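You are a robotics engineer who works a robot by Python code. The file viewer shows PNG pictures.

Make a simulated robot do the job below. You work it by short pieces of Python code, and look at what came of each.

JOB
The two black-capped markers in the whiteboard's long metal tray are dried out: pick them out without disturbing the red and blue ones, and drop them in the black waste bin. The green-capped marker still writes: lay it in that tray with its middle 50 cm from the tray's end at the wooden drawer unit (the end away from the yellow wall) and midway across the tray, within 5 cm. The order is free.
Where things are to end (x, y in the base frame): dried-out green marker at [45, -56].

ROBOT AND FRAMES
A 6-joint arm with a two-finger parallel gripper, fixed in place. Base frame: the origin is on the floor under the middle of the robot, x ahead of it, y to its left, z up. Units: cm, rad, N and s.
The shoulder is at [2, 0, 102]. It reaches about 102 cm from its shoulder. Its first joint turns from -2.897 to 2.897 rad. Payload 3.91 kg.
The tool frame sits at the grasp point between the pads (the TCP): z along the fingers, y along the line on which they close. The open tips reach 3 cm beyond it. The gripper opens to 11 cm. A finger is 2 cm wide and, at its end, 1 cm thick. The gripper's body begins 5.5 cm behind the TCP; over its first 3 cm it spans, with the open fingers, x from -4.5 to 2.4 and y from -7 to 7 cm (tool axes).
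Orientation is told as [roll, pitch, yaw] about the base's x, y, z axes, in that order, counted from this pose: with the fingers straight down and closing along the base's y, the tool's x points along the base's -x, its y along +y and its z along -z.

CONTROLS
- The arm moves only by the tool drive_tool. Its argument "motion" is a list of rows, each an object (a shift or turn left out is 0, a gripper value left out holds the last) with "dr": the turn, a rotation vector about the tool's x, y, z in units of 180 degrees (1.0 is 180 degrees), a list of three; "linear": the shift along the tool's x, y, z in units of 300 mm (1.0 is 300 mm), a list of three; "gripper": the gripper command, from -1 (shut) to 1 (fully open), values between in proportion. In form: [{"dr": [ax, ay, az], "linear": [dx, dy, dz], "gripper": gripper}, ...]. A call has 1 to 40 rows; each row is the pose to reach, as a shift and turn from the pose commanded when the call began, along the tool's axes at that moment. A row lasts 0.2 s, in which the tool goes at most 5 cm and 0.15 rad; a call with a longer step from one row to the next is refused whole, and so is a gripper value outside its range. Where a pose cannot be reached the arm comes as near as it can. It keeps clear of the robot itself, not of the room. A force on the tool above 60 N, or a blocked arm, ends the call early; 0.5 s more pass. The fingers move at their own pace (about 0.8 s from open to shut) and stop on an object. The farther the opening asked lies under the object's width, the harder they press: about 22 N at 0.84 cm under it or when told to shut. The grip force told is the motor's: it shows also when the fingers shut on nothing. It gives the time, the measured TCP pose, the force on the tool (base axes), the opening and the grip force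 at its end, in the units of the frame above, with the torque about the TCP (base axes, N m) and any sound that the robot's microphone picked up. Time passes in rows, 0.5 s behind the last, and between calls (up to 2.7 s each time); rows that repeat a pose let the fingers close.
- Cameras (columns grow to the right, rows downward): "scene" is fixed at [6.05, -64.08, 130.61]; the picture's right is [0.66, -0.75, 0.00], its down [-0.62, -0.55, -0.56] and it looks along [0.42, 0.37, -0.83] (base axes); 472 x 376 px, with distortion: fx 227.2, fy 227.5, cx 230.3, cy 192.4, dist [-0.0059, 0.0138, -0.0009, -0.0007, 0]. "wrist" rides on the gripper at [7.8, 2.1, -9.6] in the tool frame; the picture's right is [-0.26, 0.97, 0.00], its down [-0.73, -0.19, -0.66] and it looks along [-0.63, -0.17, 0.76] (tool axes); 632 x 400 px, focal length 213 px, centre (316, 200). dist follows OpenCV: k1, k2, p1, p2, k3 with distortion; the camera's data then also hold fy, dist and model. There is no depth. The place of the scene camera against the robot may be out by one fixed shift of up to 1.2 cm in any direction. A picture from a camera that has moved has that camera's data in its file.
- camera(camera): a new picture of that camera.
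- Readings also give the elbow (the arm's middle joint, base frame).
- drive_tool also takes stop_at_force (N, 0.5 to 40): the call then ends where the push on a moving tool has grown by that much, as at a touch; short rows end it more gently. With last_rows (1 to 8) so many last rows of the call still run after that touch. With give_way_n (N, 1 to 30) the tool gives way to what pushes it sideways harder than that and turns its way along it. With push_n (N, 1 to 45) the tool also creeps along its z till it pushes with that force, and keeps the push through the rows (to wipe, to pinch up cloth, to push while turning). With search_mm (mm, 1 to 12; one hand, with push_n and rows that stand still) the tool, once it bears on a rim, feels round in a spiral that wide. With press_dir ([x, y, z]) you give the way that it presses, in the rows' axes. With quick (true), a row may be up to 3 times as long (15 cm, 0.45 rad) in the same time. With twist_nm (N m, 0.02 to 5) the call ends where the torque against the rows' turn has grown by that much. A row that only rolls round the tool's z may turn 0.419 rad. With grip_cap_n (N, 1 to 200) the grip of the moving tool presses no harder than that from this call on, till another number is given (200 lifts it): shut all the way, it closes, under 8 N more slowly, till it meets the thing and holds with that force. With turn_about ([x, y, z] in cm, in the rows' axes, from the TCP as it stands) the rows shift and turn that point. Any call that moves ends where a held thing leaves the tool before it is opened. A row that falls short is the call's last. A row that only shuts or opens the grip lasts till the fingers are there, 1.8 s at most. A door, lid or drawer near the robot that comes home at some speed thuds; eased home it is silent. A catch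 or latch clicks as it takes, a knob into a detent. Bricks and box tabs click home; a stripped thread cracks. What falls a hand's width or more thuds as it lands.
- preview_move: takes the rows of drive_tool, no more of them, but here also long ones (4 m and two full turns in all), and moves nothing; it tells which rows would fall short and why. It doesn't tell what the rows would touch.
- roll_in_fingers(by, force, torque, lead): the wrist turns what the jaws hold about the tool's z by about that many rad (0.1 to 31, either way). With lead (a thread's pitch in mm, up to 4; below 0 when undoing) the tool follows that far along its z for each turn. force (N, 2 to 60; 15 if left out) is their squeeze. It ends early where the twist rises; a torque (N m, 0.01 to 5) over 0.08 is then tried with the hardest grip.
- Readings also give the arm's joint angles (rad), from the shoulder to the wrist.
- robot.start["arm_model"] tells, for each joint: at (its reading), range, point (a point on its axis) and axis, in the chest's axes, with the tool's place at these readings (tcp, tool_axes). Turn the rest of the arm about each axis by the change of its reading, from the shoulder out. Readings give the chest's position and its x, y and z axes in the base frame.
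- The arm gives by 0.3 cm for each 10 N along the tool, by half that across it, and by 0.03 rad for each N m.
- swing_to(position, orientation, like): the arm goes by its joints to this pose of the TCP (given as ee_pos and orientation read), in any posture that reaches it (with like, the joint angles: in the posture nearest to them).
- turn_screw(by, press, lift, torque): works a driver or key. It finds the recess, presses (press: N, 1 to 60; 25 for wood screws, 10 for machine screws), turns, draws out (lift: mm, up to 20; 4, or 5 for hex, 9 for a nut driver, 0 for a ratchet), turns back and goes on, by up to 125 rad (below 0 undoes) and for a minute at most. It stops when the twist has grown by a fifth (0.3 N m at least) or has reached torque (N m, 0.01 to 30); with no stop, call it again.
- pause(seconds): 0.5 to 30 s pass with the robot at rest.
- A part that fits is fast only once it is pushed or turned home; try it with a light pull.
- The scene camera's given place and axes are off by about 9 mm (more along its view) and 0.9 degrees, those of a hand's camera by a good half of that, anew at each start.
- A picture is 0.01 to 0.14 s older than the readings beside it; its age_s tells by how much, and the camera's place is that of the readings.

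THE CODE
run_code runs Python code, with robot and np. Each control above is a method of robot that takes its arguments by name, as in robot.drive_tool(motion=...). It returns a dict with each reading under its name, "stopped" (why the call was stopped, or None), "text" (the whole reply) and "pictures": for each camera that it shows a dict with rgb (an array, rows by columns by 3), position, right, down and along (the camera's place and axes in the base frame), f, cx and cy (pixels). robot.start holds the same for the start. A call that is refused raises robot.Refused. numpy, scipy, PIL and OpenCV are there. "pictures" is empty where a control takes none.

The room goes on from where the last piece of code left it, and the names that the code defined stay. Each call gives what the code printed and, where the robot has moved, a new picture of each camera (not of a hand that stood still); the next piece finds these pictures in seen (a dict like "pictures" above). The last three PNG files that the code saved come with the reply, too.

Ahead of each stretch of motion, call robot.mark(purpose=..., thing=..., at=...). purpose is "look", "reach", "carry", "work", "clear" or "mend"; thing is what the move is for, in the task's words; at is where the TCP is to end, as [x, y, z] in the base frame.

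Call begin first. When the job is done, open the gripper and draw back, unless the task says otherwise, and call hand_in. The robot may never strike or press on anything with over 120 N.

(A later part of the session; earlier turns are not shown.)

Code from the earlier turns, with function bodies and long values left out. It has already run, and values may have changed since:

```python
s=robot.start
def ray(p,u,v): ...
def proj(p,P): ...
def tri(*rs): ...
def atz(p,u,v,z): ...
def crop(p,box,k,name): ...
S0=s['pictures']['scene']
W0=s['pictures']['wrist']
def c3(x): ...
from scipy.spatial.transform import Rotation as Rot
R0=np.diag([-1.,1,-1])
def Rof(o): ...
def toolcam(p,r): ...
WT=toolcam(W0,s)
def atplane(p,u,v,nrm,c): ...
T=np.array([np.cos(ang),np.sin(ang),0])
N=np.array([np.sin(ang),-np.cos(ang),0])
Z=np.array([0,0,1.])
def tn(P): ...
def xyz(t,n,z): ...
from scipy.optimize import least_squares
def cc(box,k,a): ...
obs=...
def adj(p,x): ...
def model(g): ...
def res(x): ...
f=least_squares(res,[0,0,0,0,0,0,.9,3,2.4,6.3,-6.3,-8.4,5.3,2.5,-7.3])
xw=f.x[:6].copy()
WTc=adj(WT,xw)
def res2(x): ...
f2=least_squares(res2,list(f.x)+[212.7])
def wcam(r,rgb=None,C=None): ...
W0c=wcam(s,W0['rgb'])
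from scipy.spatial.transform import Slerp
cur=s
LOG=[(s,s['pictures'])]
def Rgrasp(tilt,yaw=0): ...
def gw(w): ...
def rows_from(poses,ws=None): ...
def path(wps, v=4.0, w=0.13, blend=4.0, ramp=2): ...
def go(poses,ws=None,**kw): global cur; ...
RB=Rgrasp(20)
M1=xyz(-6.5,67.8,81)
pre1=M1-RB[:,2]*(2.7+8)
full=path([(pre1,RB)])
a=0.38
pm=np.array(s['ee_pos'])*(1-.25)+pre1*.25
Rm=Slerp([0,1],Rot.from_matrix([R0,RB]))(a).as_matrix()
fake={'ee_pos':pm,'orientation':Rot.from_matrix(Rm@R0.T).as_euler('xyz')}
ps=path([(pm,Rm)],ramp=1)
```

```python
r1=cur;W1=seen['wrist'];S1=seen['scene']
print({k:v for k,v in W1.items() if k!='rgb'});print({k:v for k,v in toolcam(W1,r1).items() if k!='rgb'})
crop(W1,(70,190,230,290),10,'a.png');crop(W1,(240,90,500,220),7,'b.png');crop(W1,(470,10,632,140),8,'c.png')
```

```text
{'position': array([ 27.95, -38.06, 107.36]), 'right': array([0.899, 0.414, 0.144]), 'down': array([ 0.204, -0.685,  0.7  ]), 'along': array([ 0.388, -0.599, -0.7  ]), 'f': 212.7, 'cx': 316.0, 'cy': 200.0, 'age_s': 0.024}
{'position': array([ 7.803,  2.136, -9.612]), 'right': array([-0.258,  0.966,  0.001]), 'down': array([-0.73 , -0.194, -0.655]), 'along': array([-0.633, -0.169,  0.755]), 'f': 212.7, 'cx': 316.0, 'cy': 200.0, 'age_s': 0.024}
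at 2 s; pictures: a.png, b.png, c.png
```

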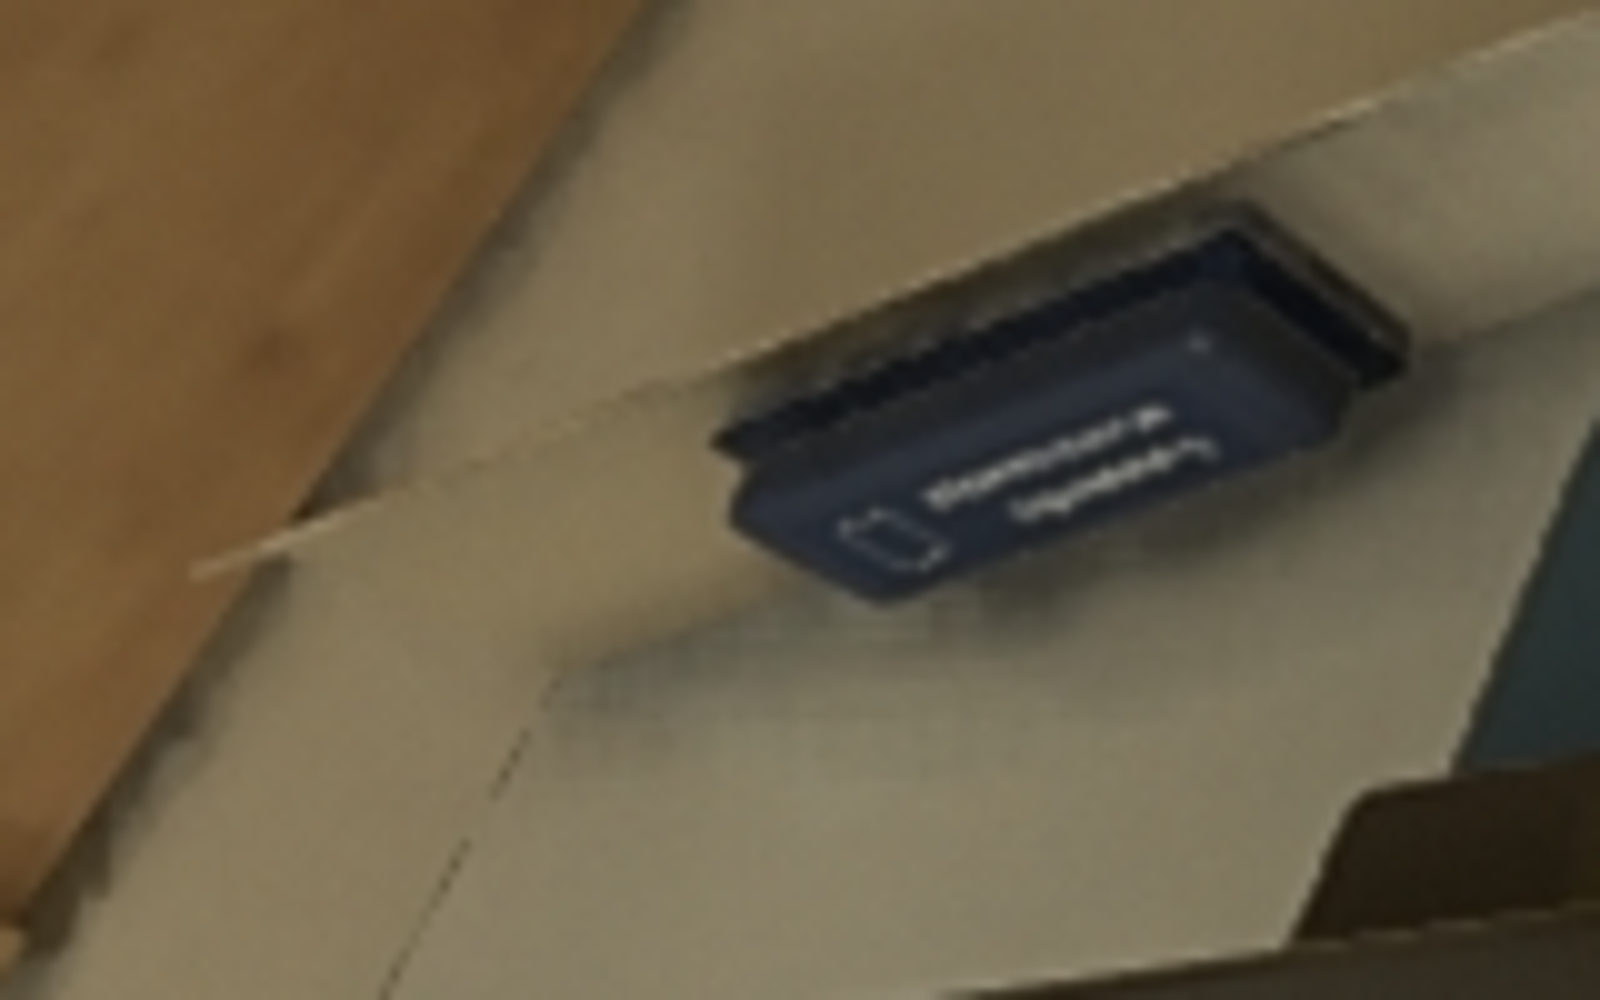

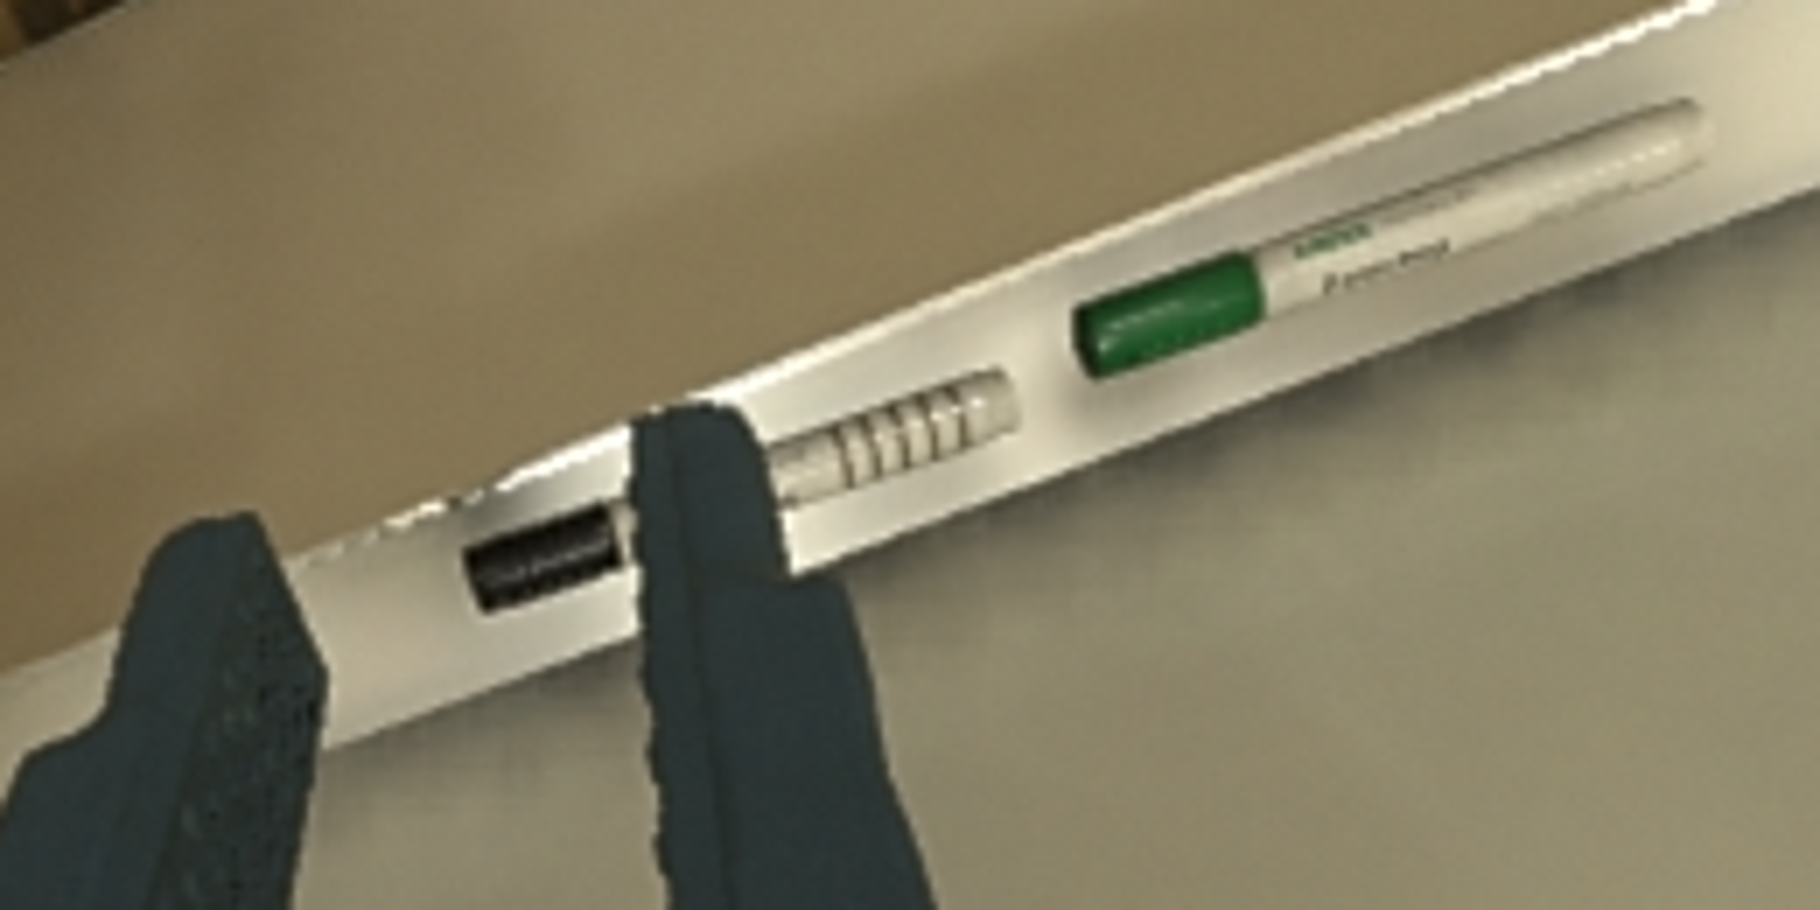

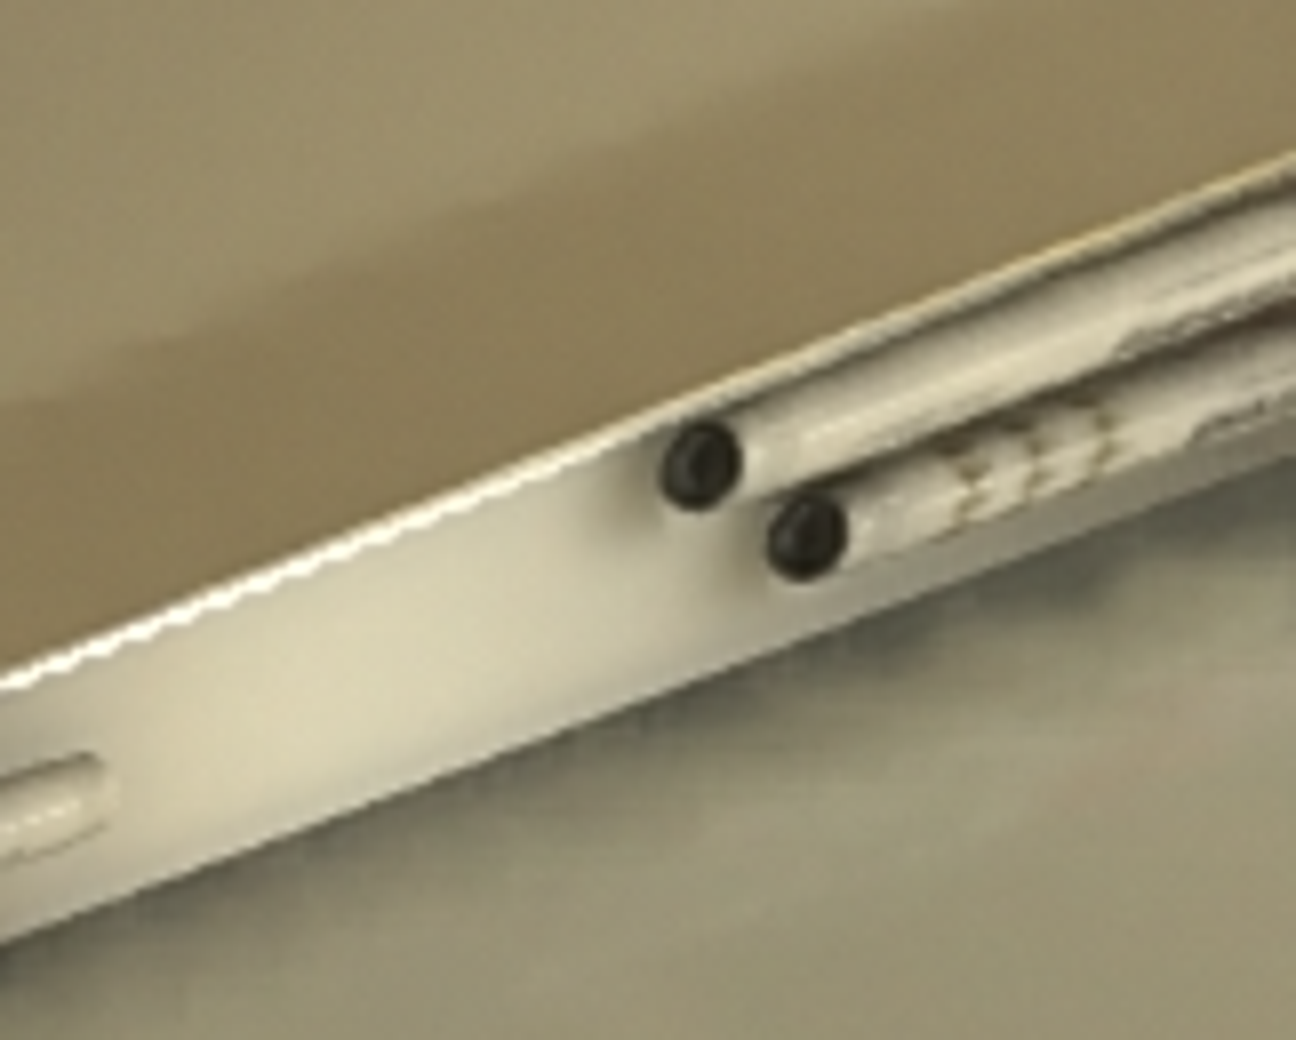

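```python
CT=toolcam(W1,r1);CT['position']=np.array([7.82,2.12,-9.63])
for k in('right','down','along'): CT[k]=WT[k]
Cm=np.column_stack([CT['right'],CT['down'],CT['along']])
def toolpose(p):
    R=np.column_stack([p['right'],p['down'],p['along']])@np.linalg.inv(Cm);R=Rot.from_matrix(R).as_matrix()
    return p['position']-R@CT['position'],R
def wc(p,x):
    P,R=toolpose(p);C=adj(CT,x);q=dict(p);q['position']=P+R@C['position']
    for k in('right','down','along'): q[k]=R@C[k]
    q['cx']=p['cx']-.5;q['cy']=p['cy']-.5;q['f']=p['f']*(1+x[6]);return q
def tc(x):
    q=adj(CT,x);q['cx']-=.5;q['cy']-=.5;q['f']=CT['f']*(1+x[6]);return q
A=lambda *a:np.array(a,float)
WP={'W0':W0,'W1':W1}
O={ # name: {view: px}
'bcap':{'S':c3(A(884,594)),'W0':cc((230,140),7,(236,260)),'W1':cc((240,90),7,(542,558))},
'gcap':{'S':c3(A(850,470)),'W0':cc((230,140),7,(730,476)),'W1':cc((240,90),7,(1168,314))},
'bend':{'W0':cc((230,140),7,(612,438)),'W1':cc((240,90),7,(1010,398))},
'gend':{'W0':cc((230,140),7,(1018,614)),'W1':cc((240,90),7,(1688,136))},
'e1':{'W0':cc((230,140),7,(1285,684)),'W1':cc((470,10),8,(702,466))},
'e2':{'S':cc((220,10),9,(480,878)),'W0':cc((230,140),7,(1288,747)),'W1':cc((470,10),8,(807,535))},
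'logo':{'S':c3(A(1033,1024)),'W0':c3(A(24,254)),'W1':cc((70,190),10,(892,540))},
}
FO=[(11.01,'L+',obs['L+']),(11.01,'L-',obs['L-']),(11.01,'R+',obs['R+']),(11.01,'R-',obs['R-']),(3.22,'L+',cc((240,90),7,(255,509))),(3.22,'L-',cc((240,90),7,(329,678))),(3.22,'R+',cc((240,90),7,(630,420)))]
SO=[(W0,(0,5.9,3),cc((155,0),7,(392,935))),(W0,(1,-5.9,3),cc((155,0),7,(692,1148))),(W0,(2.3,-5.45,-5.5),cc((155,0),7,(668,912)))]
def BA(verbose=True):
    names=list(O)
    def cams(x):
        c={k:wc(p,x[:7]) for k,p in WP.items()};c['S']=adj(S0,x[7:13]);return c
    x0=np.r_[xw,0,np.zeros(6),f.x[6:]]
    c=cams(x0);x0=np.r_[x0,np.concatenate([tri(*[ray(c[v],*px) for v,px in O[n].items()])[0] for n in names])]
    def rs(x):
        c=cams(x);g=x[13:22];m=model(g);q=tc(x[:7]);r=[]
        for i,n in enumerate(names):
            for v,px in O[n].items(): r.append((proj(c[v],x[22+3*i:25+3*i])-px)/.6)
        for w,k,px in FO: r.append((proj(q,(g[0]*(1 if k[1]=='+' else -1),w/2*(1 if k[0]=='R' else -1),g[1]))-px)/.7)
        for k in obs:
            if k[0] in 'bs': r.append((proj(q,m[k])-obs[k])/(2.5 if k[:2]=='b1' else 1))
        for p,P,px in SO:
            a,R=toolpose(p);r.append((proj(c['S'],a+R@A(*P))-px)/1.2)
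        r+=[x[:3]/.8,x[3:6]/.008,[x[6]/.01],x[7:10]/1.2,x[10:13]/.012,[(g[1]-3)/.15,(g[2]-2.4)/.15]]
        return np.concatenate(r)
    F=least_squares(rs,x0);sd=np.sqrt(np.diag(np.linalg.inv(F.jac.T@F.jac)))
    pts={n:F.x[22+3*i:25+3*i] for i,n in enumerate(names)}
    if verbose:
        print('wrist',F.x[:7],sd[:7]);print('scene',F.x[7:13]);print('g',F.x[13:22]);print('cost',F.cost,np.round(F.fun,1))
        for i,n in enumerate(names): print(n,tn(pts[n]),sd[22+3*i:25+3*i])
    return F.x,cams(F.x),pts
X,CAM,PTS=BA()
zf=PTS['bcap'][2]-1
for a in [(330,748),(1000,490),(1815,188)]: print('back edge W1',tn(atz(CAM['W1'],*cc((240,90),7,a),zf)))
for a in [(5,268),(700,560),(1280,798)]: print('back edge W0',tn(atz(CAM['W0'],*cc((230,140),7,a),zf)))
for a in [(5,668),(900,312),(1680,0)]: print('front edge W1',tn(atz(CAM['W1'],*cc((240,90),7,a),zf)))
print('end',tn(atz(CAM['W1'],*cc((70,190),10,(190,574)),zf)),tn(atz(CAM['W1'],*cc((70,190),10,(190,574)),zf+1.2)),tn(atz(CAM['W1'],*cc((70,190),10,(555,678)),zf)))
```

```text
wrist [-0.951  0.367  1.304  0.004  0.001  0.005 -0.003] [0.079 0.047 0.161 0.002 0.003 0.003 0.007]
scene [-0.482 -0.58  -0.795 -0.007  0.008 -0.011]
g [ 0.955  2.92   2.3    5.373 -5.477 -7.312  4.515  2.476 -6.31 ]
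cost 13.805588527264792 [ 0.4 -0.5 -0.2 -0.2 -0.1 -0.2  0.4 -0.8 -0.3 -0.2 -0.1 -0.3 -0.3  0.7
 -0.2 -0.5 -0.3  0.8 -0.2 -0.5 -0.2  0.4 -0.1 -0.2 -0.3  1.1 -0.6 -0.3
  0.6  0.3 -0.2  0.2  0.2  0.1 -0.1  0.3  0.  -0.4  0.1  0.6  0.3 -0.
  0.1 -0.7  1.1  0.1  1.4 -0.  -1.9  0.6 -1.   0.3 -1.  -0.  -0.9 -0.7
 -0.2  0.2  0.5  0.1  0.5  0.1  0.4  0.2  0.3 -0.1 -0.1 -0.8 -0.3  0.3
  0.2  0.5 -1.2  0.5  1.6  0.5  0.1  0.6 -0.3 -0.4 -0.5 -0.7 -0.6  0.7
 -0.9 -0.5 -0.7]
bcap [-11.004  69.23   77.927] [0.218 0.228 0.473]
gcap [ 3.928 69.263 78.112] [0.496 0.14  0.614]
bend [ 0.157 69.465 78.513] [0.786 0.305 1.027]
gend [14.637 69.613 78.571] [1.746 0.173 1.566]
e1 [21.971 66.576 80.451] [2.856 0.692 2.195]
e2 [26.578 70.149 78.664] [1.436 0.423 1.026]
logo [-43.664  69.988  80.102] [0.166 0.554 0.449]
back edge W1 [-18.59   73.306  76.927]
back edge W1 [-0.015 73.368 76.927]
back edge W1 [19.254 73.771 76.927]
back edge W0 [-16.154  73.256  76.927]
back edge W0 [ 5.76  73.687 76.927]
back edge W0 [31.039 73.93  76.927]
front edge W1 [-24.351  67.012  76.927]
front edge W1 [-1.463 67.367 76.927]
front edge W1 [15.216 67.587 76.927]
end [-59.097  66.82   76.927] [-56.973  66.038  78.127] [-57.323  72.819  76.927]
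at 2 s; pictures: none, as the robot has not moved
```

```python
M1=xyz(-6.3,69.3,78.1);pre1=M1-RB[:,2]*12
robot.mark(purpose='reach',thing='nearer black-capped marker',at=list(map(float,M1-RB[:,2]*2.7)))
ps=path([(pre1,RB)],ramp=1)
HULL=np.array([(x,y,z) for x in(-4.5,2.4) for y in(-5.5,5.5) for z in(-5.5,-11)]+[(x,y,z) for x in(6,11) for y in(0,5) for z in(-8,-13)]+[(x,y,3) for x in(-1,1) for y in (-2.6,2.6)])
print([round(float(((p+HULL@R.T)@N).max()),1) for p,R in ps])
r=go(ps)
```

```text
[60.2, 61.4, 62.5, 63.6, 64.5, 65.3, 66.0, 66.7, 67.2, 67.7, 68.1, 68.4, 68.7]
time: 5.1
ee_pos: [42.09, -50.04, 89.55]
orientation: [0.349, -0.002, -2.346]
ft_force: [-0.2, 0.6, 0.1]
moment: [-0.01, -0.03, -0.02]
width: 3.22
grasp_force: 0.0
joint angles: [0.909, 0.754, 0.0, 1.445, 0.075, 0.597, 1.381]
elbow: [18.28, -21.08, 134.89]
joints allow a turn about the tool's z of: [1.571, -4.363]
chest position: [-0.01, -0.02, 101.97]
chest axes: [[1.0, 0.0, 0.0], [0.0, 1.0, -0.0001], [0.0, 0.0001, 1.0]]
tn [-6.303 65.083 89.55 ] stopped None []
at 5 s; pictures: scene, wrist
```

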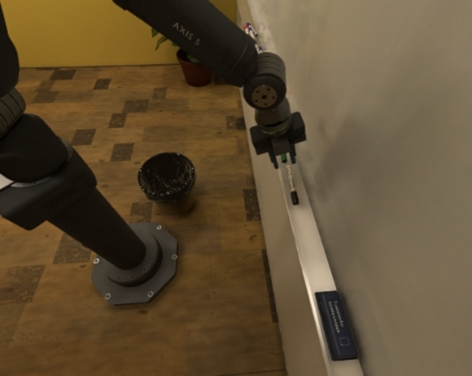

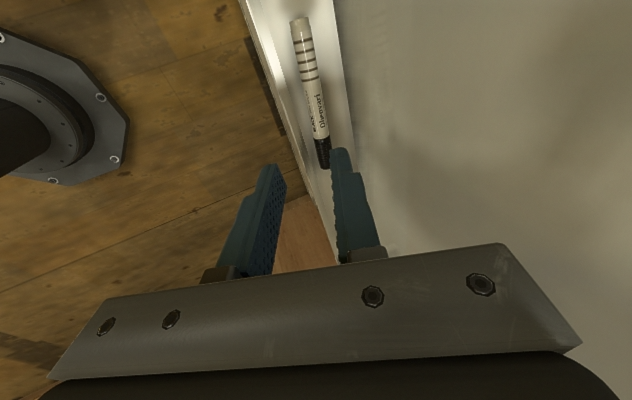

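```python
r2=cur;W2=seen['wrist'];S2=seen['scene']
crop(W2,(230,0,390,200),7,'a.png');crop(S2,(225,5,285,75),14,'b.png');crop(S2,(240,100,320,220),10,'c.png')
```

```text
at 5 s; pictures: a.png, b.png, c.png
```

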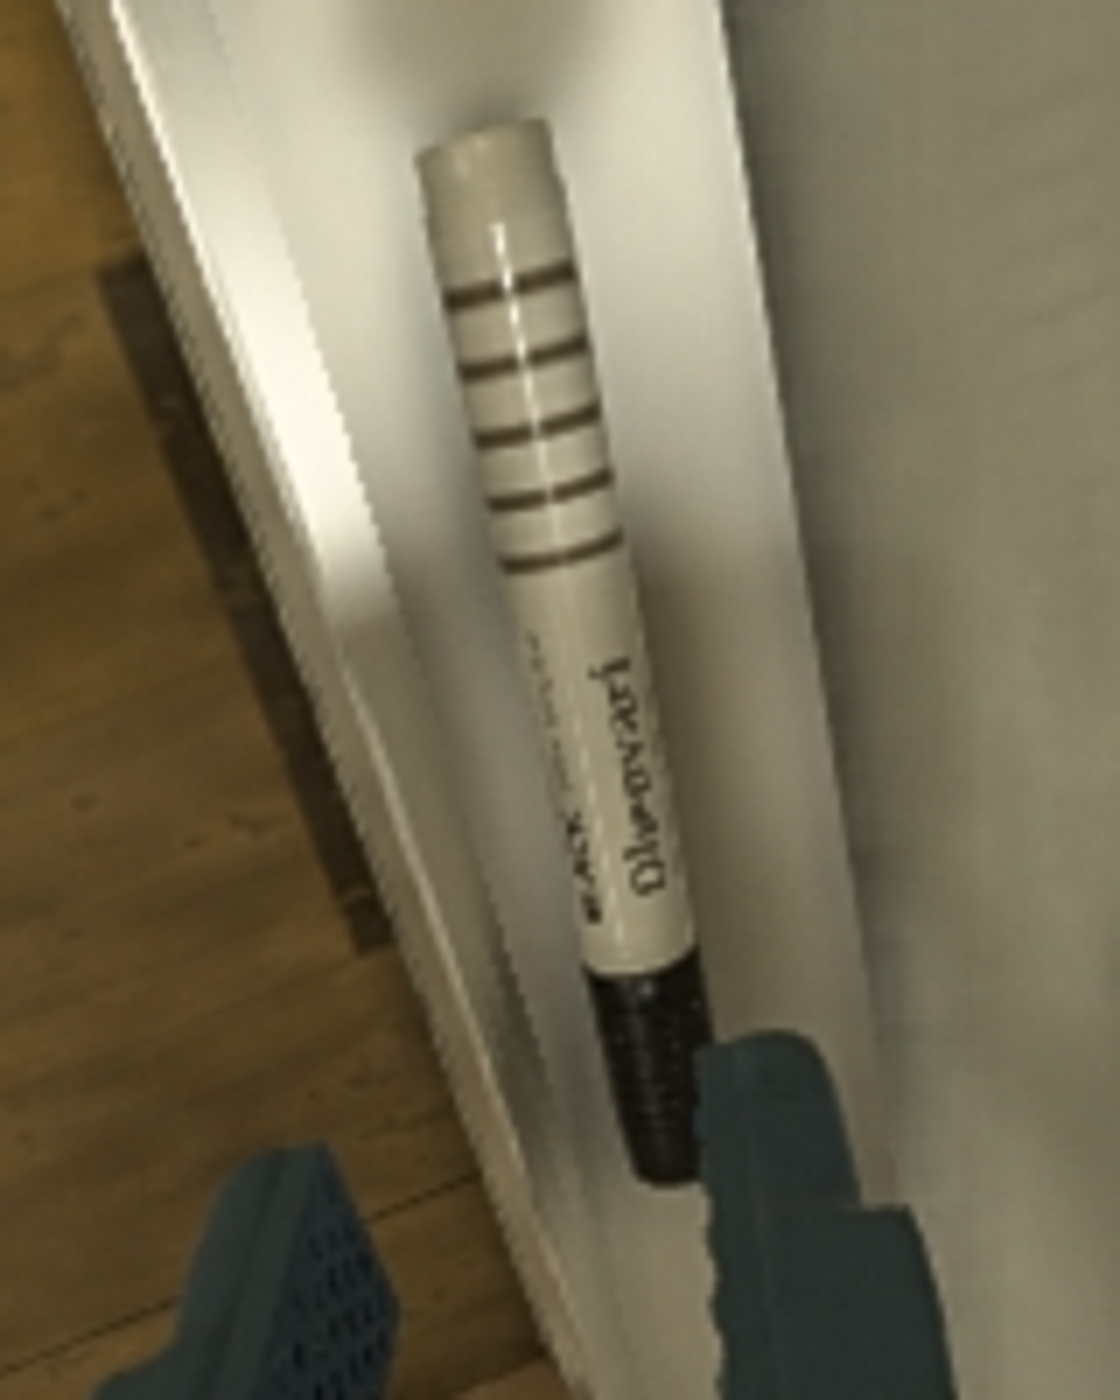

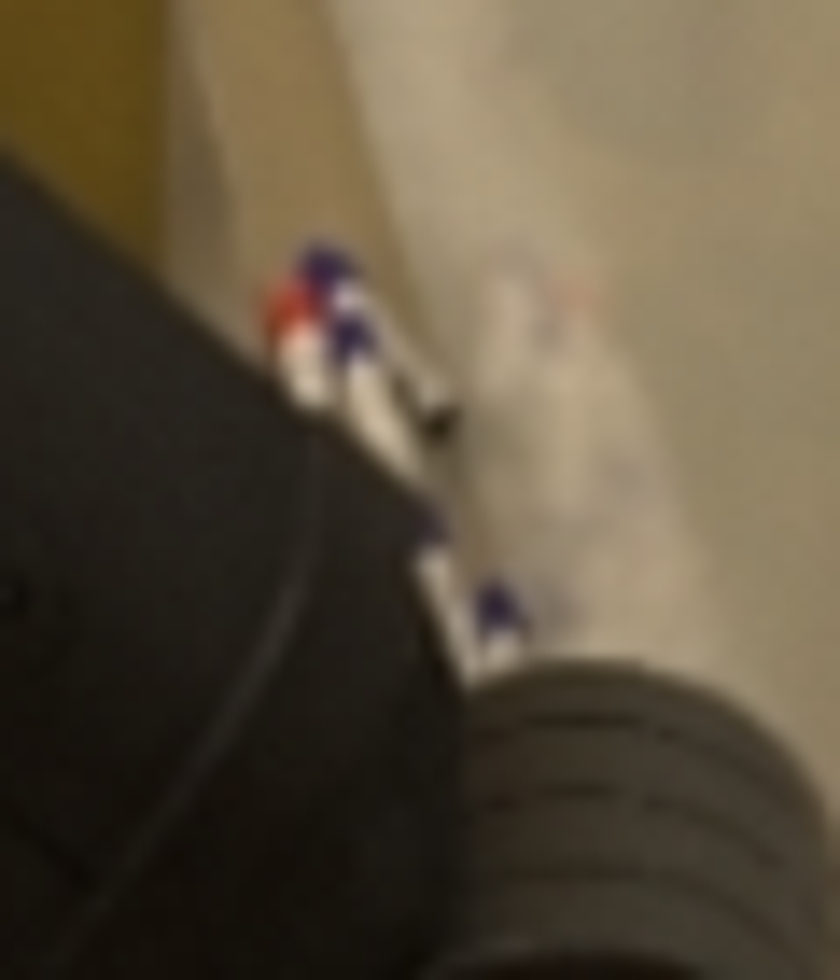

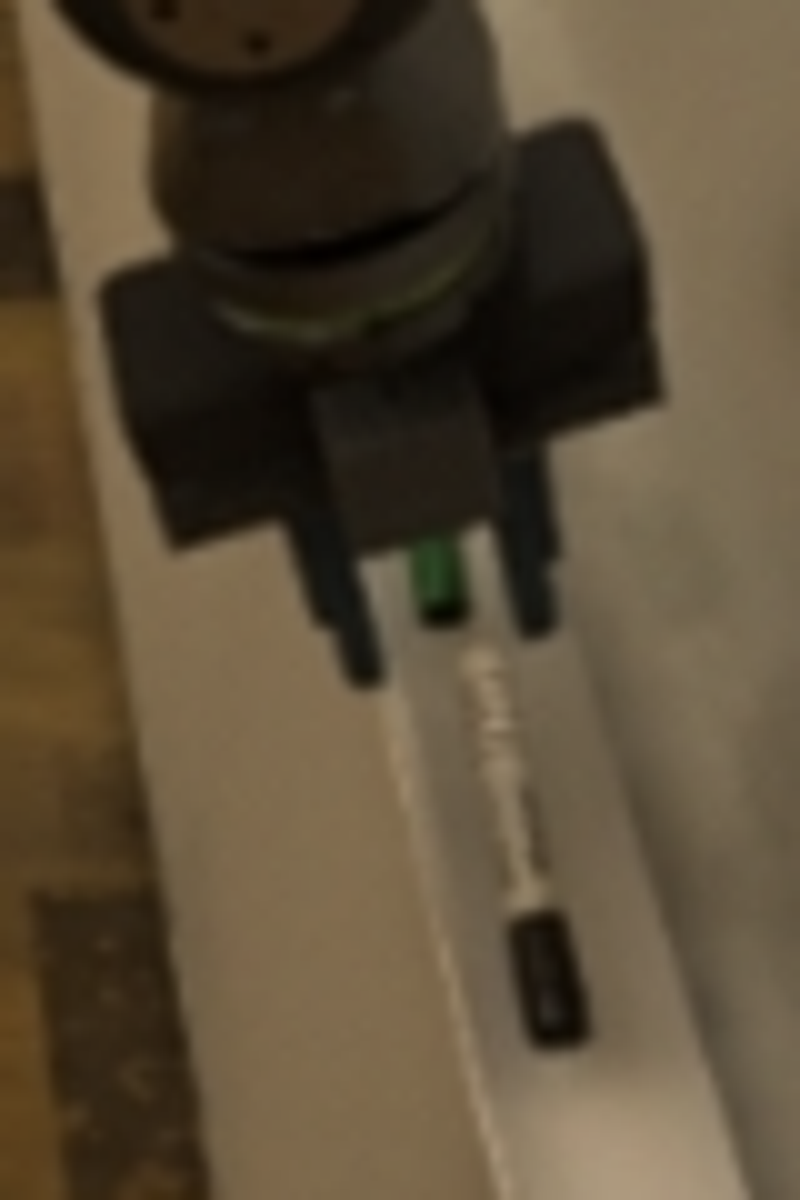

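```python
WP['W2']=W2
c2=lambda a:cc((230,0),7,a);c0=lambda a:cc((230,140),7,a);c1=lambda a:cc((240,90),7,a);cs=lambda a:cc((240,100),10,a)
O['bcap']['W2']=c2((662,1068));O['bcap']['S']=cs((548,980))
O['bend']['W2']=c2((483,138))
O['ring1']={'W0':c0((578,424)),'W1':c1((967,413)),'W2':c2((510,284))}
O['ring5']={'W0':c0((486,386)),'W1':c1((846,457)),'W2':c2((562,552))}
O['bjoin']={'W0':c0((303,289)),'W1':c1((615,533)),'W2':c2((641,958))}
SO+=[(W2,(-.5,-2.05,2.95),cs((365,685))),(W2,(-.5,2.05,2.95),cs((538,636)))]
X,CAM,PTS=BA()
def fitline(ob):
    def rs(x):
        a=xyz(0,x[0],x[1]);d=T+x[2]*N;r=[]
        for v,px in ob:
            o,e=ray(CAM[v],*px);m=np.cross(d,e);r.append((a-o)@m/np.linalg.norm(m))
        return r
    F=least_squares(rs,[70,78,0]);return F.x,F.fun
back=[('W1',c1(a)) for a in [(330,748),(1000,490),(1815,188)]]+[('W0',c0(a)) for a in [(5,268),(700,560),(1280,798)]]+[('W2',c2(a)) for a in [(722,5),(775,380),(825,720)]]
lip=[('W1',c1(a)) for a in [(420,514),(900,319),(1690,3)]]+[('W0',c0(a)) for a in [(20,78),(700,378),(1280,650)]]+[('W2',c2(a)) for a in [(118,5),(365,725),(495,1095)]]
print('back',fitline(back));print('lip',fitline(lip))
zf=fitline(back)[0][1]
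for a in [(215,40),(385,540),(520,990)]: print('lip foot',tn(atz(CAM['W2'],*c2(a),zf)))
zc=PTS['ring5'][2]
for a in [(416,158),(548,120),(500,567),(624,538),(582,965),(696,940),(592,1010),(708,990)]: print(tn(atz(CAM['W2'],*c2(a),zc)))
```

```text
wrist [-0.954  0.43   1.078  0.006  0.004  0.009  0.001] [0.06  0.037 0.141 0.001 0.002 0.002 0.005]
scene [-0.957 -0.606 -0.209 -0.013  0.009 -0.018]
g [ 0.956  2.77   2.274  5.413 -5.66  -7.507  4.555  2.502 -6.496]
cost 24.553747807691163 [ 0.4  0.1 -0.2 -0.6  1.  -0.2  0.1  0.3  0.2 -0.6 -0.4 -0.5  0.2 -0.
 -1.4  0.1  0.5 -0.2 -0.3 -0.1 -0.2  0.6 -0.2 -0.4 -0.1  0.2 -0.1 -0.1
 -0.2  1.  -0.  -0.3  0.4  0.3 -0.2  0.2  0.2 -0.5  0.4  1.  -1.6  0.3
 -0.9  1.3 -1.2 -0.7 -0.3 -0.5  0.3  0.6 -0.2 -0.1 -0.8 -0.2  0.8 -0.3
 -0.1  0.1  0.7 -0.1  0.7  0.9  0.1 -0.4  0.3 -0.9  1.3  0.3  1.7  0.1
 -1.9  0.6 -0.8  0.4 -1.  -0.1 -0.4 -1.   0.   0.4  0.6  0.1 -0.   0.1
 -0.   0.1  0.3 -0.2 -0.2 -0.9 -0.7 -0.1 -0.1  0.6  1.  -0.4  0.1 -0.2
 -1.2  0.5  1.3  0.8  0.5  1.2  0.1 -0.8 -0.5 -0.2 -1.1  0.7 -1.5 -1.5
 -0.8]
bcap [-11.117  69.747  77.284] [0.058 0.096 0.217]
gcap [ 4.088 69.797 77.504] [0.387 0.114 0.475]
bend [ 0.471 70.639 77.122] [0.092 0.078 0.286]
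gend [15.235 70.393 77.687] [1.739 0.126 1.568]
e1 [24.097 68.107 78.512] [3.054 0.712 2.358]
e2 [27.673 71.068 77.661] [1.217 0.327 0.878]
logo [-44.413  70.276  79.751] [0.129 0.406 0.352]
ring1 [-0.806 70.381 77.516] [0.081 0.08  0.272]
ring5 [-3.622 70.211 77.531] [0.068 0.087 0.254]
bjoin [-9.267 69.903 77.211] [0.059 0.102 0.236]
back (array([73.959, 76.453,  0.016]), array([ 0.005, -0.134, -0.019,  0.037,  0.111,  0.002,  0.038, -0.007,
       -0.032]))
lip (array([67.153, 77.639,  0.012]), array([-0.024, -0.052, -0.001,  0.12 , -0.119,  0.074,  0.018, -0.016,
        0.001]))
lip foot [ 1.995 68.216 76.453]
lip foot [-2.963 68.284 76.453]
lip foot [-9.318 68.102 76.453]
[ 0.495 69.746 77.531]
[ 0.415 71.308 77.531]
[-3.533 69.394 77.531]
[-3.743 71.063 77.531]
[-8.855 68.932 77.531]
[-9.193 70.726 77.531]
[-9.581 68.88  77.531]
[-10.03   70.722  77.531]
at 5 s; pictures: none, as the robot has not moved
```

```python
def Rg(tilt,yaw):
    # x along the marker (turned by yaw from the tray), leaning about it
    return Rgrasp(tilt,yaw)
R1=Rg(17,-4);M1=xyz(-6.3,70.06,77.35)
robot.mark(purpose='reach',thing='nearer black-capped marker',at=list(map(float,M1-R1[:,2]*2.7)))
ps=path([(M1-R1[:,2]*(2.9+1.0),R1)],v=2.5)
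r=go(ps,[2.6]*len(ps))
```

```text
time: 6.7
ee_pos: [45.09, -52.84, 80.74]
orientation: [0.297, -0.001, -2.414]
ft_force: [1.2, -0.3, 0.1]
moment: [0.03, -0.01, -0.01]
width: 2.59
grasp_force: 0.1
joint angles: [0.892, 0.974, 0.0, 1.281, 0.023, 0.592, 1.506]
elbow: [22.59, -25.68, 128.18]
joints allow a turn about the tool's z of: [1.396, -4.538]
chest position: [-0.01, -0.02, 101.97]
chest axes: [[1.0, 0.0, 0.0], [0.0, 1.0, 0.0], [0.0, 0.0, 1.0]]
tn [-6.205 69.186 80.74 ] stopped None []
at 7 s; pictures: scene, wrist
```

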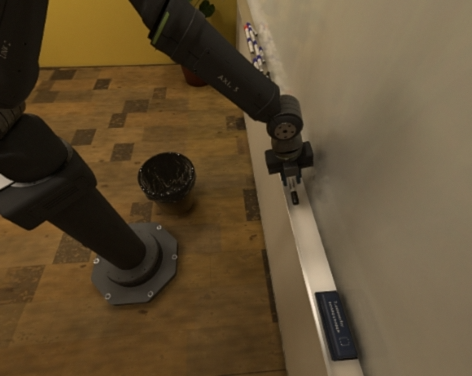

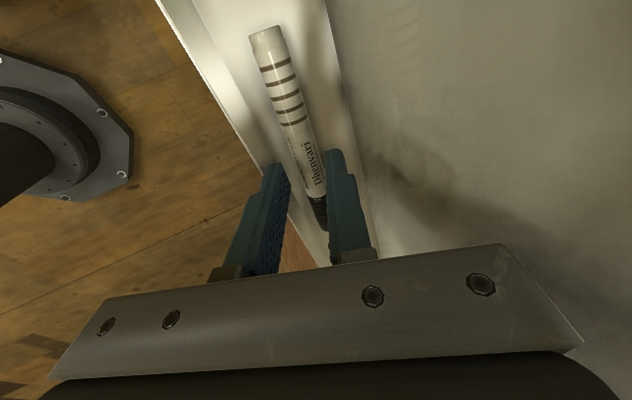

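```python
r3=cur;W3=seen['wrist'];S3=seen['scene']
crop(W3,(150,0,400,270),5,'a.png');crop(S3,(230,10,290,90),14,'b.png');crop(S3,(250,120,330,220),10,'c.png')
q=wc(W3,X[:7])
for n in('bend','ring1','ring5','bjoin'): print(n,(proj(q,PTS[n])-[150,0]+.5)*5)
print(tn(toolpose(W3)[0]),tn(ps[-1][0]), tn(toolpose(W2)[0]),tn(pre1))
```

```text
bend [571.183 171.187]
ring1 [614.295 338.144]
ring5 [714.42  615.688]
bjoin [842.166 969.05 ]
[-6.334 69.028 80.843] [-6.22  68.923 81.08 ] [-6.532 65.084 89.364] [-6.3   65.196 89.376]
at 7 s; pictures: a.png, b.png, c.png
```

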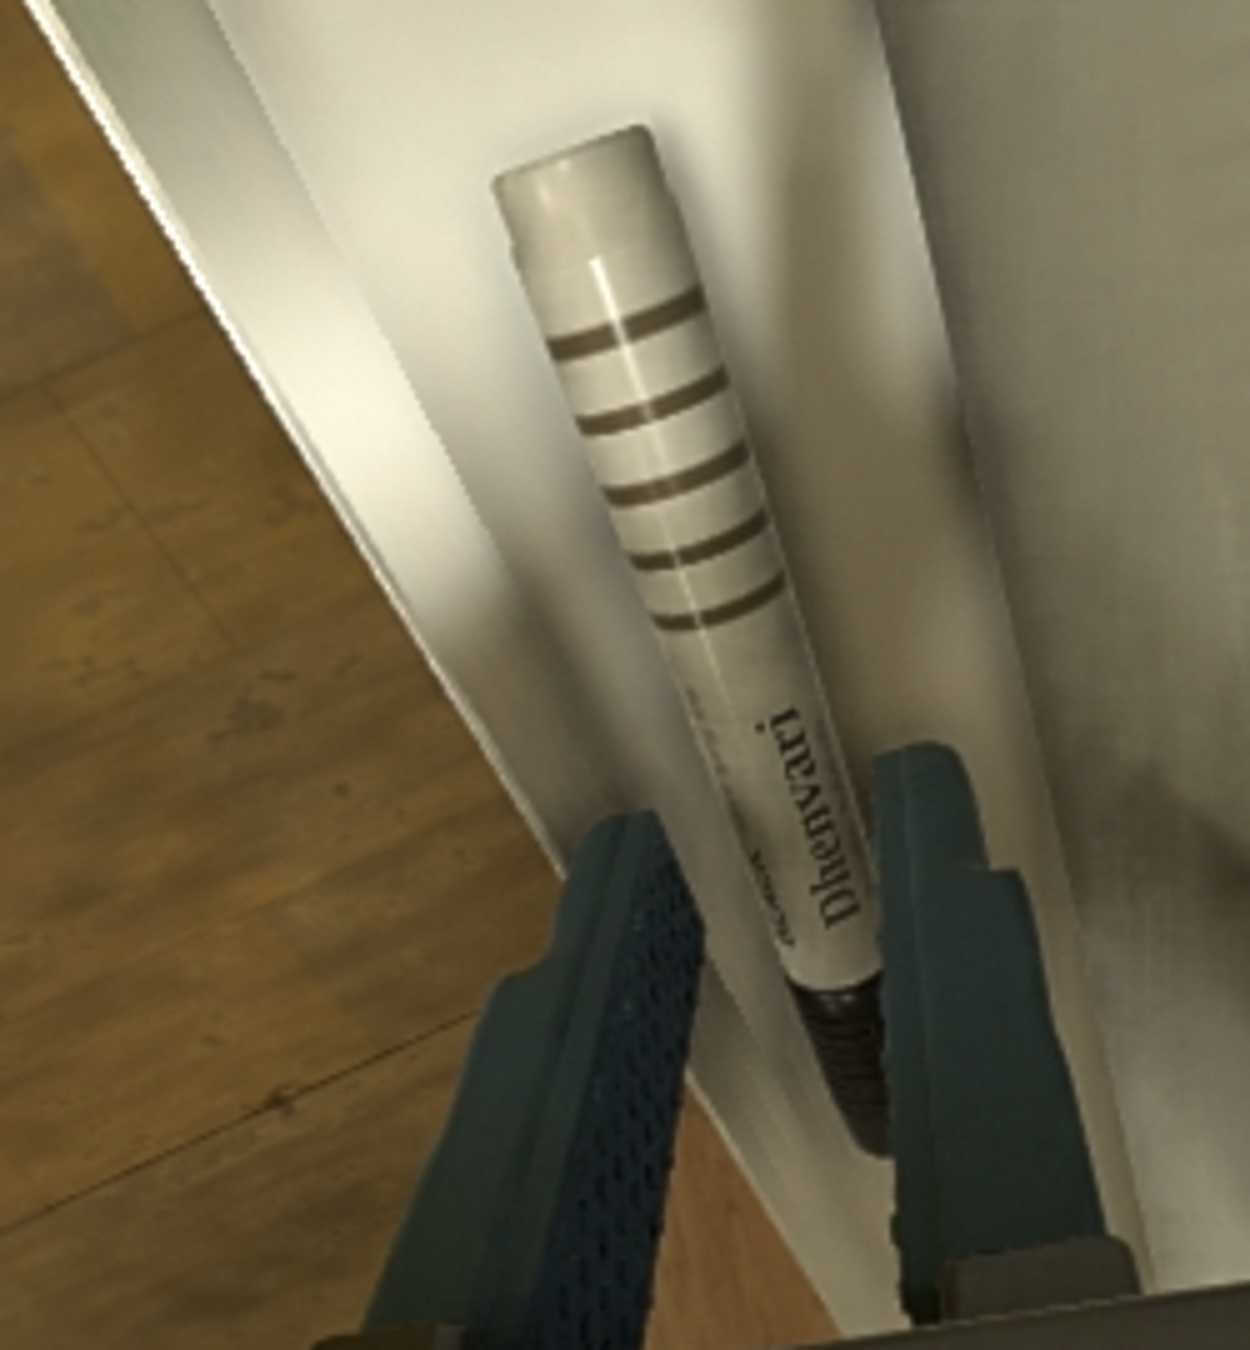

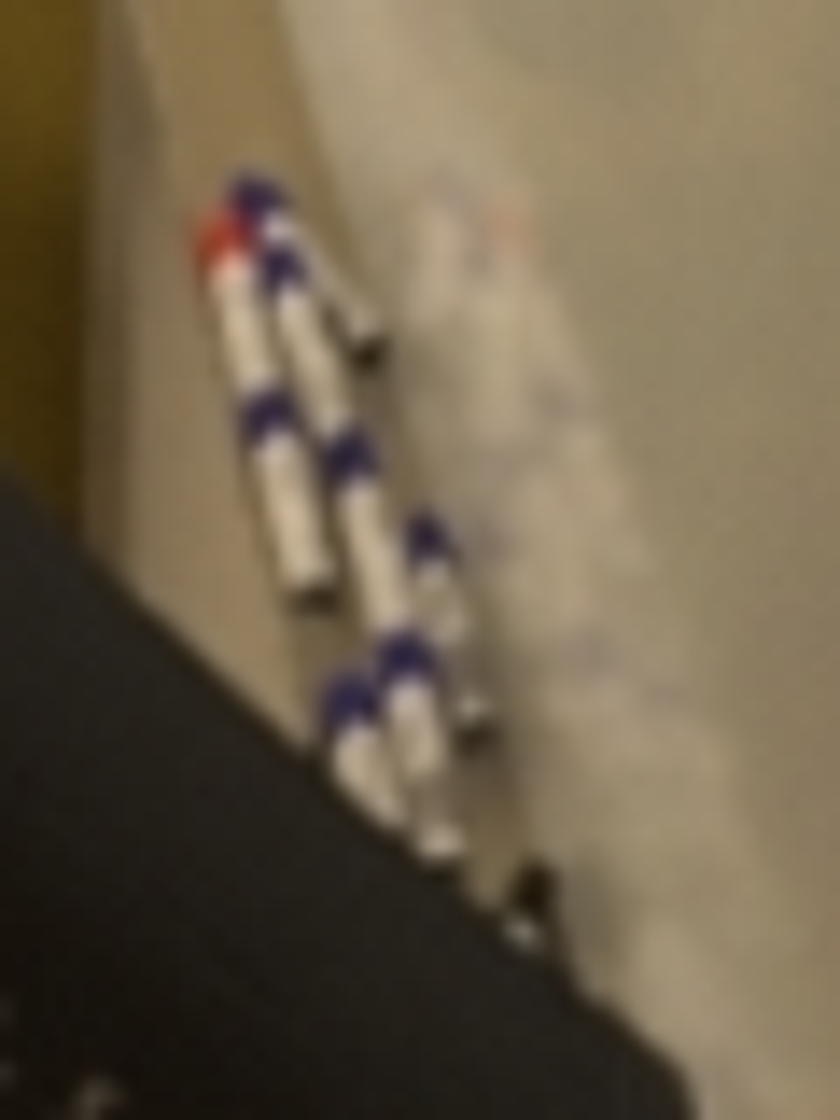

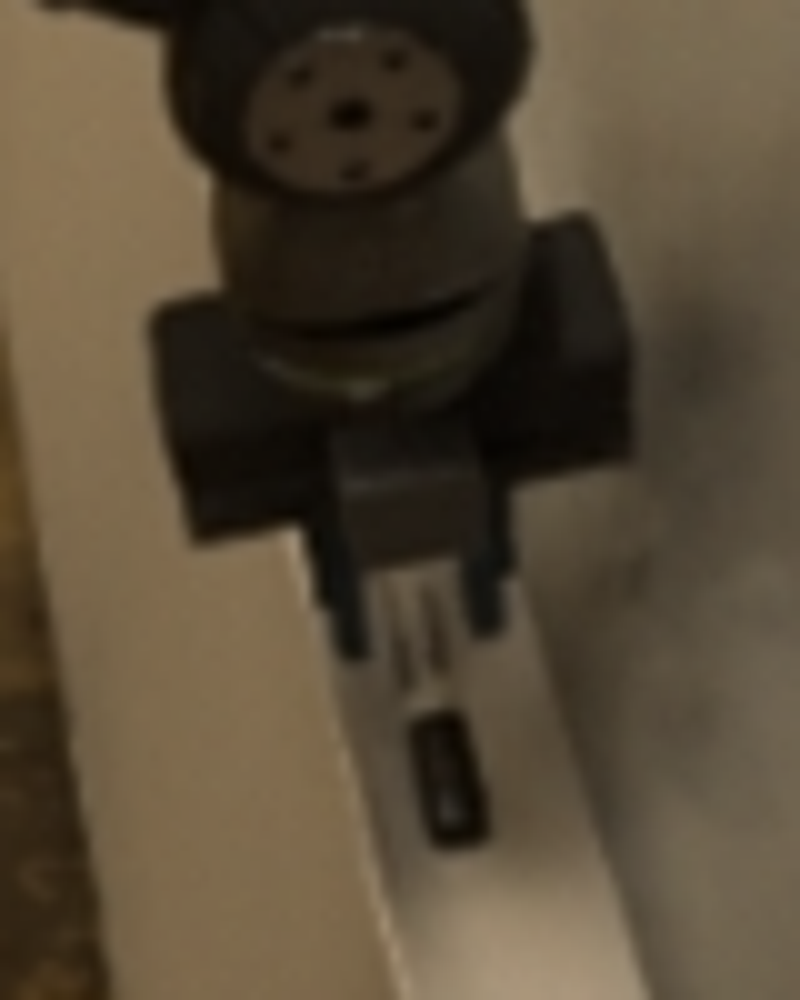

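```python
WP['W3']=W3;c3_=lambda a:cc((150,0),5,a)
O['bend']['W3']=c3_((570,152));O['ring1']['W3']=c3_((626,322));O['ring5']['W3']=c3_((718,600));O['bjoin']['W3']=c3_((836,962))
O['ring5']['W2']=c2((561,551))
X,CAM,PTS=BA()
back+=[('W3',c3_(a)) for a in [(873,5),(945,340),(1050,800)]];lip+=[('W3',c3_(a)) for a in [(40,5),(340,505),(540,835)]]
foot=[('W2',c2(a)) for a in [(215,40),(385,540),(520,990)]]+[('W3',c3_(a)) for a in [(210,5),(440,440),(500,550)]]
print('back',fitline(back));print('lip',fitline(lip));print('foot',fitline(foot))
q=tc(X[:7]);P3,R3=toolpose(W3)
for n in('bend','ring1','ring5','bjoin'): print(n,R3.T@(PTS[n]-P3))
zt=(R3.T@(PTS['ring5']-P3))[2]
for a in [(548,350),(704,296),(652,622),(785,578),(785,975)]: print(atplane(q,*c3_(a),[0,0,1],zt))
```

```text
wrist [-1.032  0.417  1.096  0.006  0.008  0.009 -0.003] [0.046 0.034 0.141 0.001 0.002 0.002 0.005]
scene [-1.111 -0.685  0.054 -0.014  0.011 -0.019]
g [ 0.954  2.776  2.236  5.387 -5.653 -7.488  4.537  2.493 -6.482]
cost 30.011432968623076 [ 0.2  0.2  0.  -0.5  0.7  0.2 -0.   0.2  0.2 -0.3 -0.  -0.3  0.   0.1
 -0.8  0.2  0.3 -0.2 -0.7 -1.3  0.4  0.7 -0.3  0.7 -0.2 -0.5 -0.2  0.4
 -0.1 -0.2 -0.   0.9  0.4  0.1  0.1  0.2 -0.1  0.2  0.5 -0.7  0.2  1.5
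 -1.8  0.  -1.8  1.6 -0.1 -1.2 -0.7  0.1 -0.2 -0.6 -0.3  0.7  0.2 -0.7
 -0.3  0.2 -0.1 -0.2  0.6 -0.3 -0.9  0.   0.8  0.1  0.8 -0.1  0.8  0.9
  0.2 -0.4  0.3 -0.9  1.4  0.3  1.7  0.2 -1.9  0.6 -0.7  0.4 -1.1  0.1
 -0.5 -1.1  0.1  0.5  0.6  0.1 -0.1  0.1 -0.   0.2  0.3 -0.1 -0.  -0.8
 -0.7 -0.3 -0.1  0.7  0.9 -0.7 -0.1 -0.4 -1.3  0.5  1.4  0.8  1.   1.1
 -0.3 -0.9 -0.6  0.  -1.2  0.9 -1.6 -1.5 -1.1]
bcap [-11.161  69.809  77.064] [0.058 0.092 0.199]
gcap [ 4.269 69.972 77.096] [0.382 0.113 0.458]
bend [ 0.576 70.724 76.812] [0.049 0.051 0.21 ]
gend [16.235 71.209 76.454] [1.834 0.119 1.646]
e1 [26.167 69.279 76.697] [3.355 0.786 2.585]
e2 [28.446 71.409 77.031] [1.226 0.316 0.88 ]
logo [-44.702  70.359  79.593] [0.115 0.394 0.343]
ring1 [-0.772 70.56  77.088] [0.043 0.053 0.201]
ring5 [-3.602 70.331 77.185] [0.04  0.059 0.185]
bjoin [-9.268 69.907 77.014] [0.047 0.068 0.168]
back (array([74.106, 76.11 ,  0.015]), array([-0.016, -0.138, -0.002,  0.054,  0.114, -0.013,  0.045, -0.004,
       -0.032,  0.01 , -0.021,  0.003]))
lip (array([67.213, 77.35 ,  0.011]), array([-0.027, -0.049,  0.012,  0.149, -0.111,  0.061, -0.012, -0.046,
       -0.027,  0.043,  0.013,  0.002]))
foot (array([68.309, 76.01 ,  0.01 ]), array([-0.044,  0.078, -0.036, -0.   , -0.007,  0.009]))
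bend [ 7.025 -0.024  4.187]
ring1 [ 5.667 -0.01   3.907]
ring5 [ 2.829 -0.01   3.814]
bjoin [-2.853 -0.084  3.987]
[ 5.655 -0.82   3.814]
[5.671 0.852 3.814]
[ 2.793 -0.832  3.814]
[2.868 0.827 3.814]
[-2.747 -0.885  3.814]
at 7 s; pictures: none, as the robot has not moved
```

```python
def rel(ds,ws=None,**kw):
    global cur
    rows=[{'linear':[float(a)/30 for a in d]} for d in ds]
    if ws is not None:
        for r_,w in zip(rows,ws):
            if w is not None: r_['gripper']=gw(w)
    r=robot.drive_tool(motion=rows,**kw);cur=r;print(r['text']);print('tn',tn(np.array(r['ee_pos'])),'stopped',r['stopped']);return r
r=rel([(0,min(.12,z*.2),z) for z in (.35,.65,.9,1.08,1.22,1.34,1.44,1.54,1.64)],stop_at_force=3)
```

```text
time: 9.2
ee_pos: [45.55, -53.15, 79.56]
orientation: [0.297, -0.001, -2.414]
ft_force: [0.1, 0.3, 0.7]
moment: [0.01, 0.02, 0.04]
width: 2.58
grasp_force: 0.1
joint angles: [0.888, 1.005, 0.0, 1.257, 0.021, 0.581, 1.508]
elbow: [23.5, -26.36, 127.01]
joints allow a turn about the tool's z of: [1.396, -4.538]
chest position: [-0.01, -0.03, 101.97]
chest axes: [[1.0, 0.0, 0.0], [0.0, 1.0, 0.0], [0.0, 0.0, 1.0]]
stopped in row 9: the force on the tool changed by as much as was asked; the commanded pose now lies on the row's line, as far along as the tool got
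tn [-6.105 69.731 79.56 ] stopped stopped in row 9: the force on the tool changed by as much as was asked; the commanded pose now lies on the row's line, as far along as the tool got
at 9 s; pictures: scene, wrist
```

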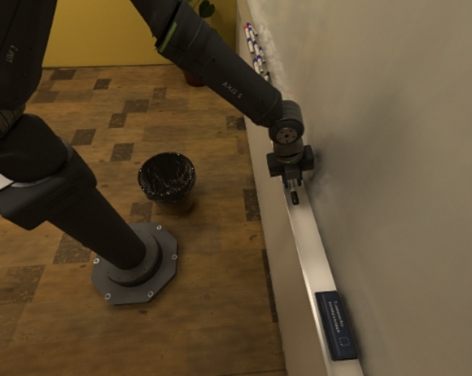

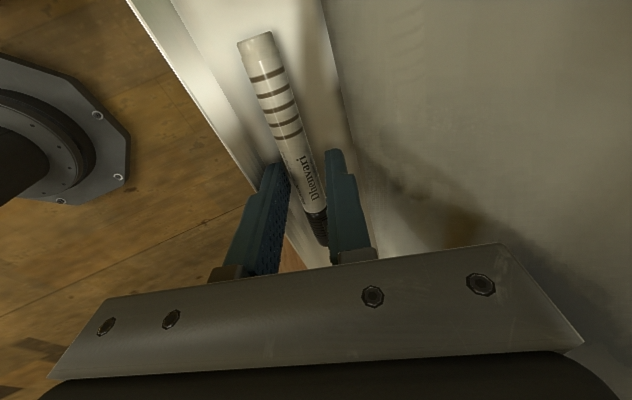

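```python
W4=seen['wrist'];P4,R4=toolpose(W4);print(tn(P4),R3.T@(P4-P3))
r=rel([(0,-.05,.05),(0,-.08,.1),(0,-.08,.1)],[.6]*3)
```

```text
[-6.223 69.74  79.457] [0.165 0.266 1.53 ]
time: 10.5
ee_pos: [45.36, -53.03, 79.49]
orientation: [0.301, -0.001, -2.413]
ft_force: [0.5, -1.6, 2.7]
moment: [-0.04, -0.08, 0.01]
width: 1.58
grasp_force: 21.9
joint angles: [0.89, 1.004, 0.0, 1.265, 0.024, 0.571, 1.506]
elbow: [23.46, -26.11, 127.14]
joints allow a turn about the tool's z of: [1.396, -4.538]
chest position: [-0.01, -0.03, 101.97]
chest axes: [[1.0, 0.0, 0.0], [0.0, 1.0, -0.0001], [0.0, 0.0001, 1.0]]
tn [-6.152 69.512 79.49 ] stopped None
at 10 s; pictures: scene, wrist
```

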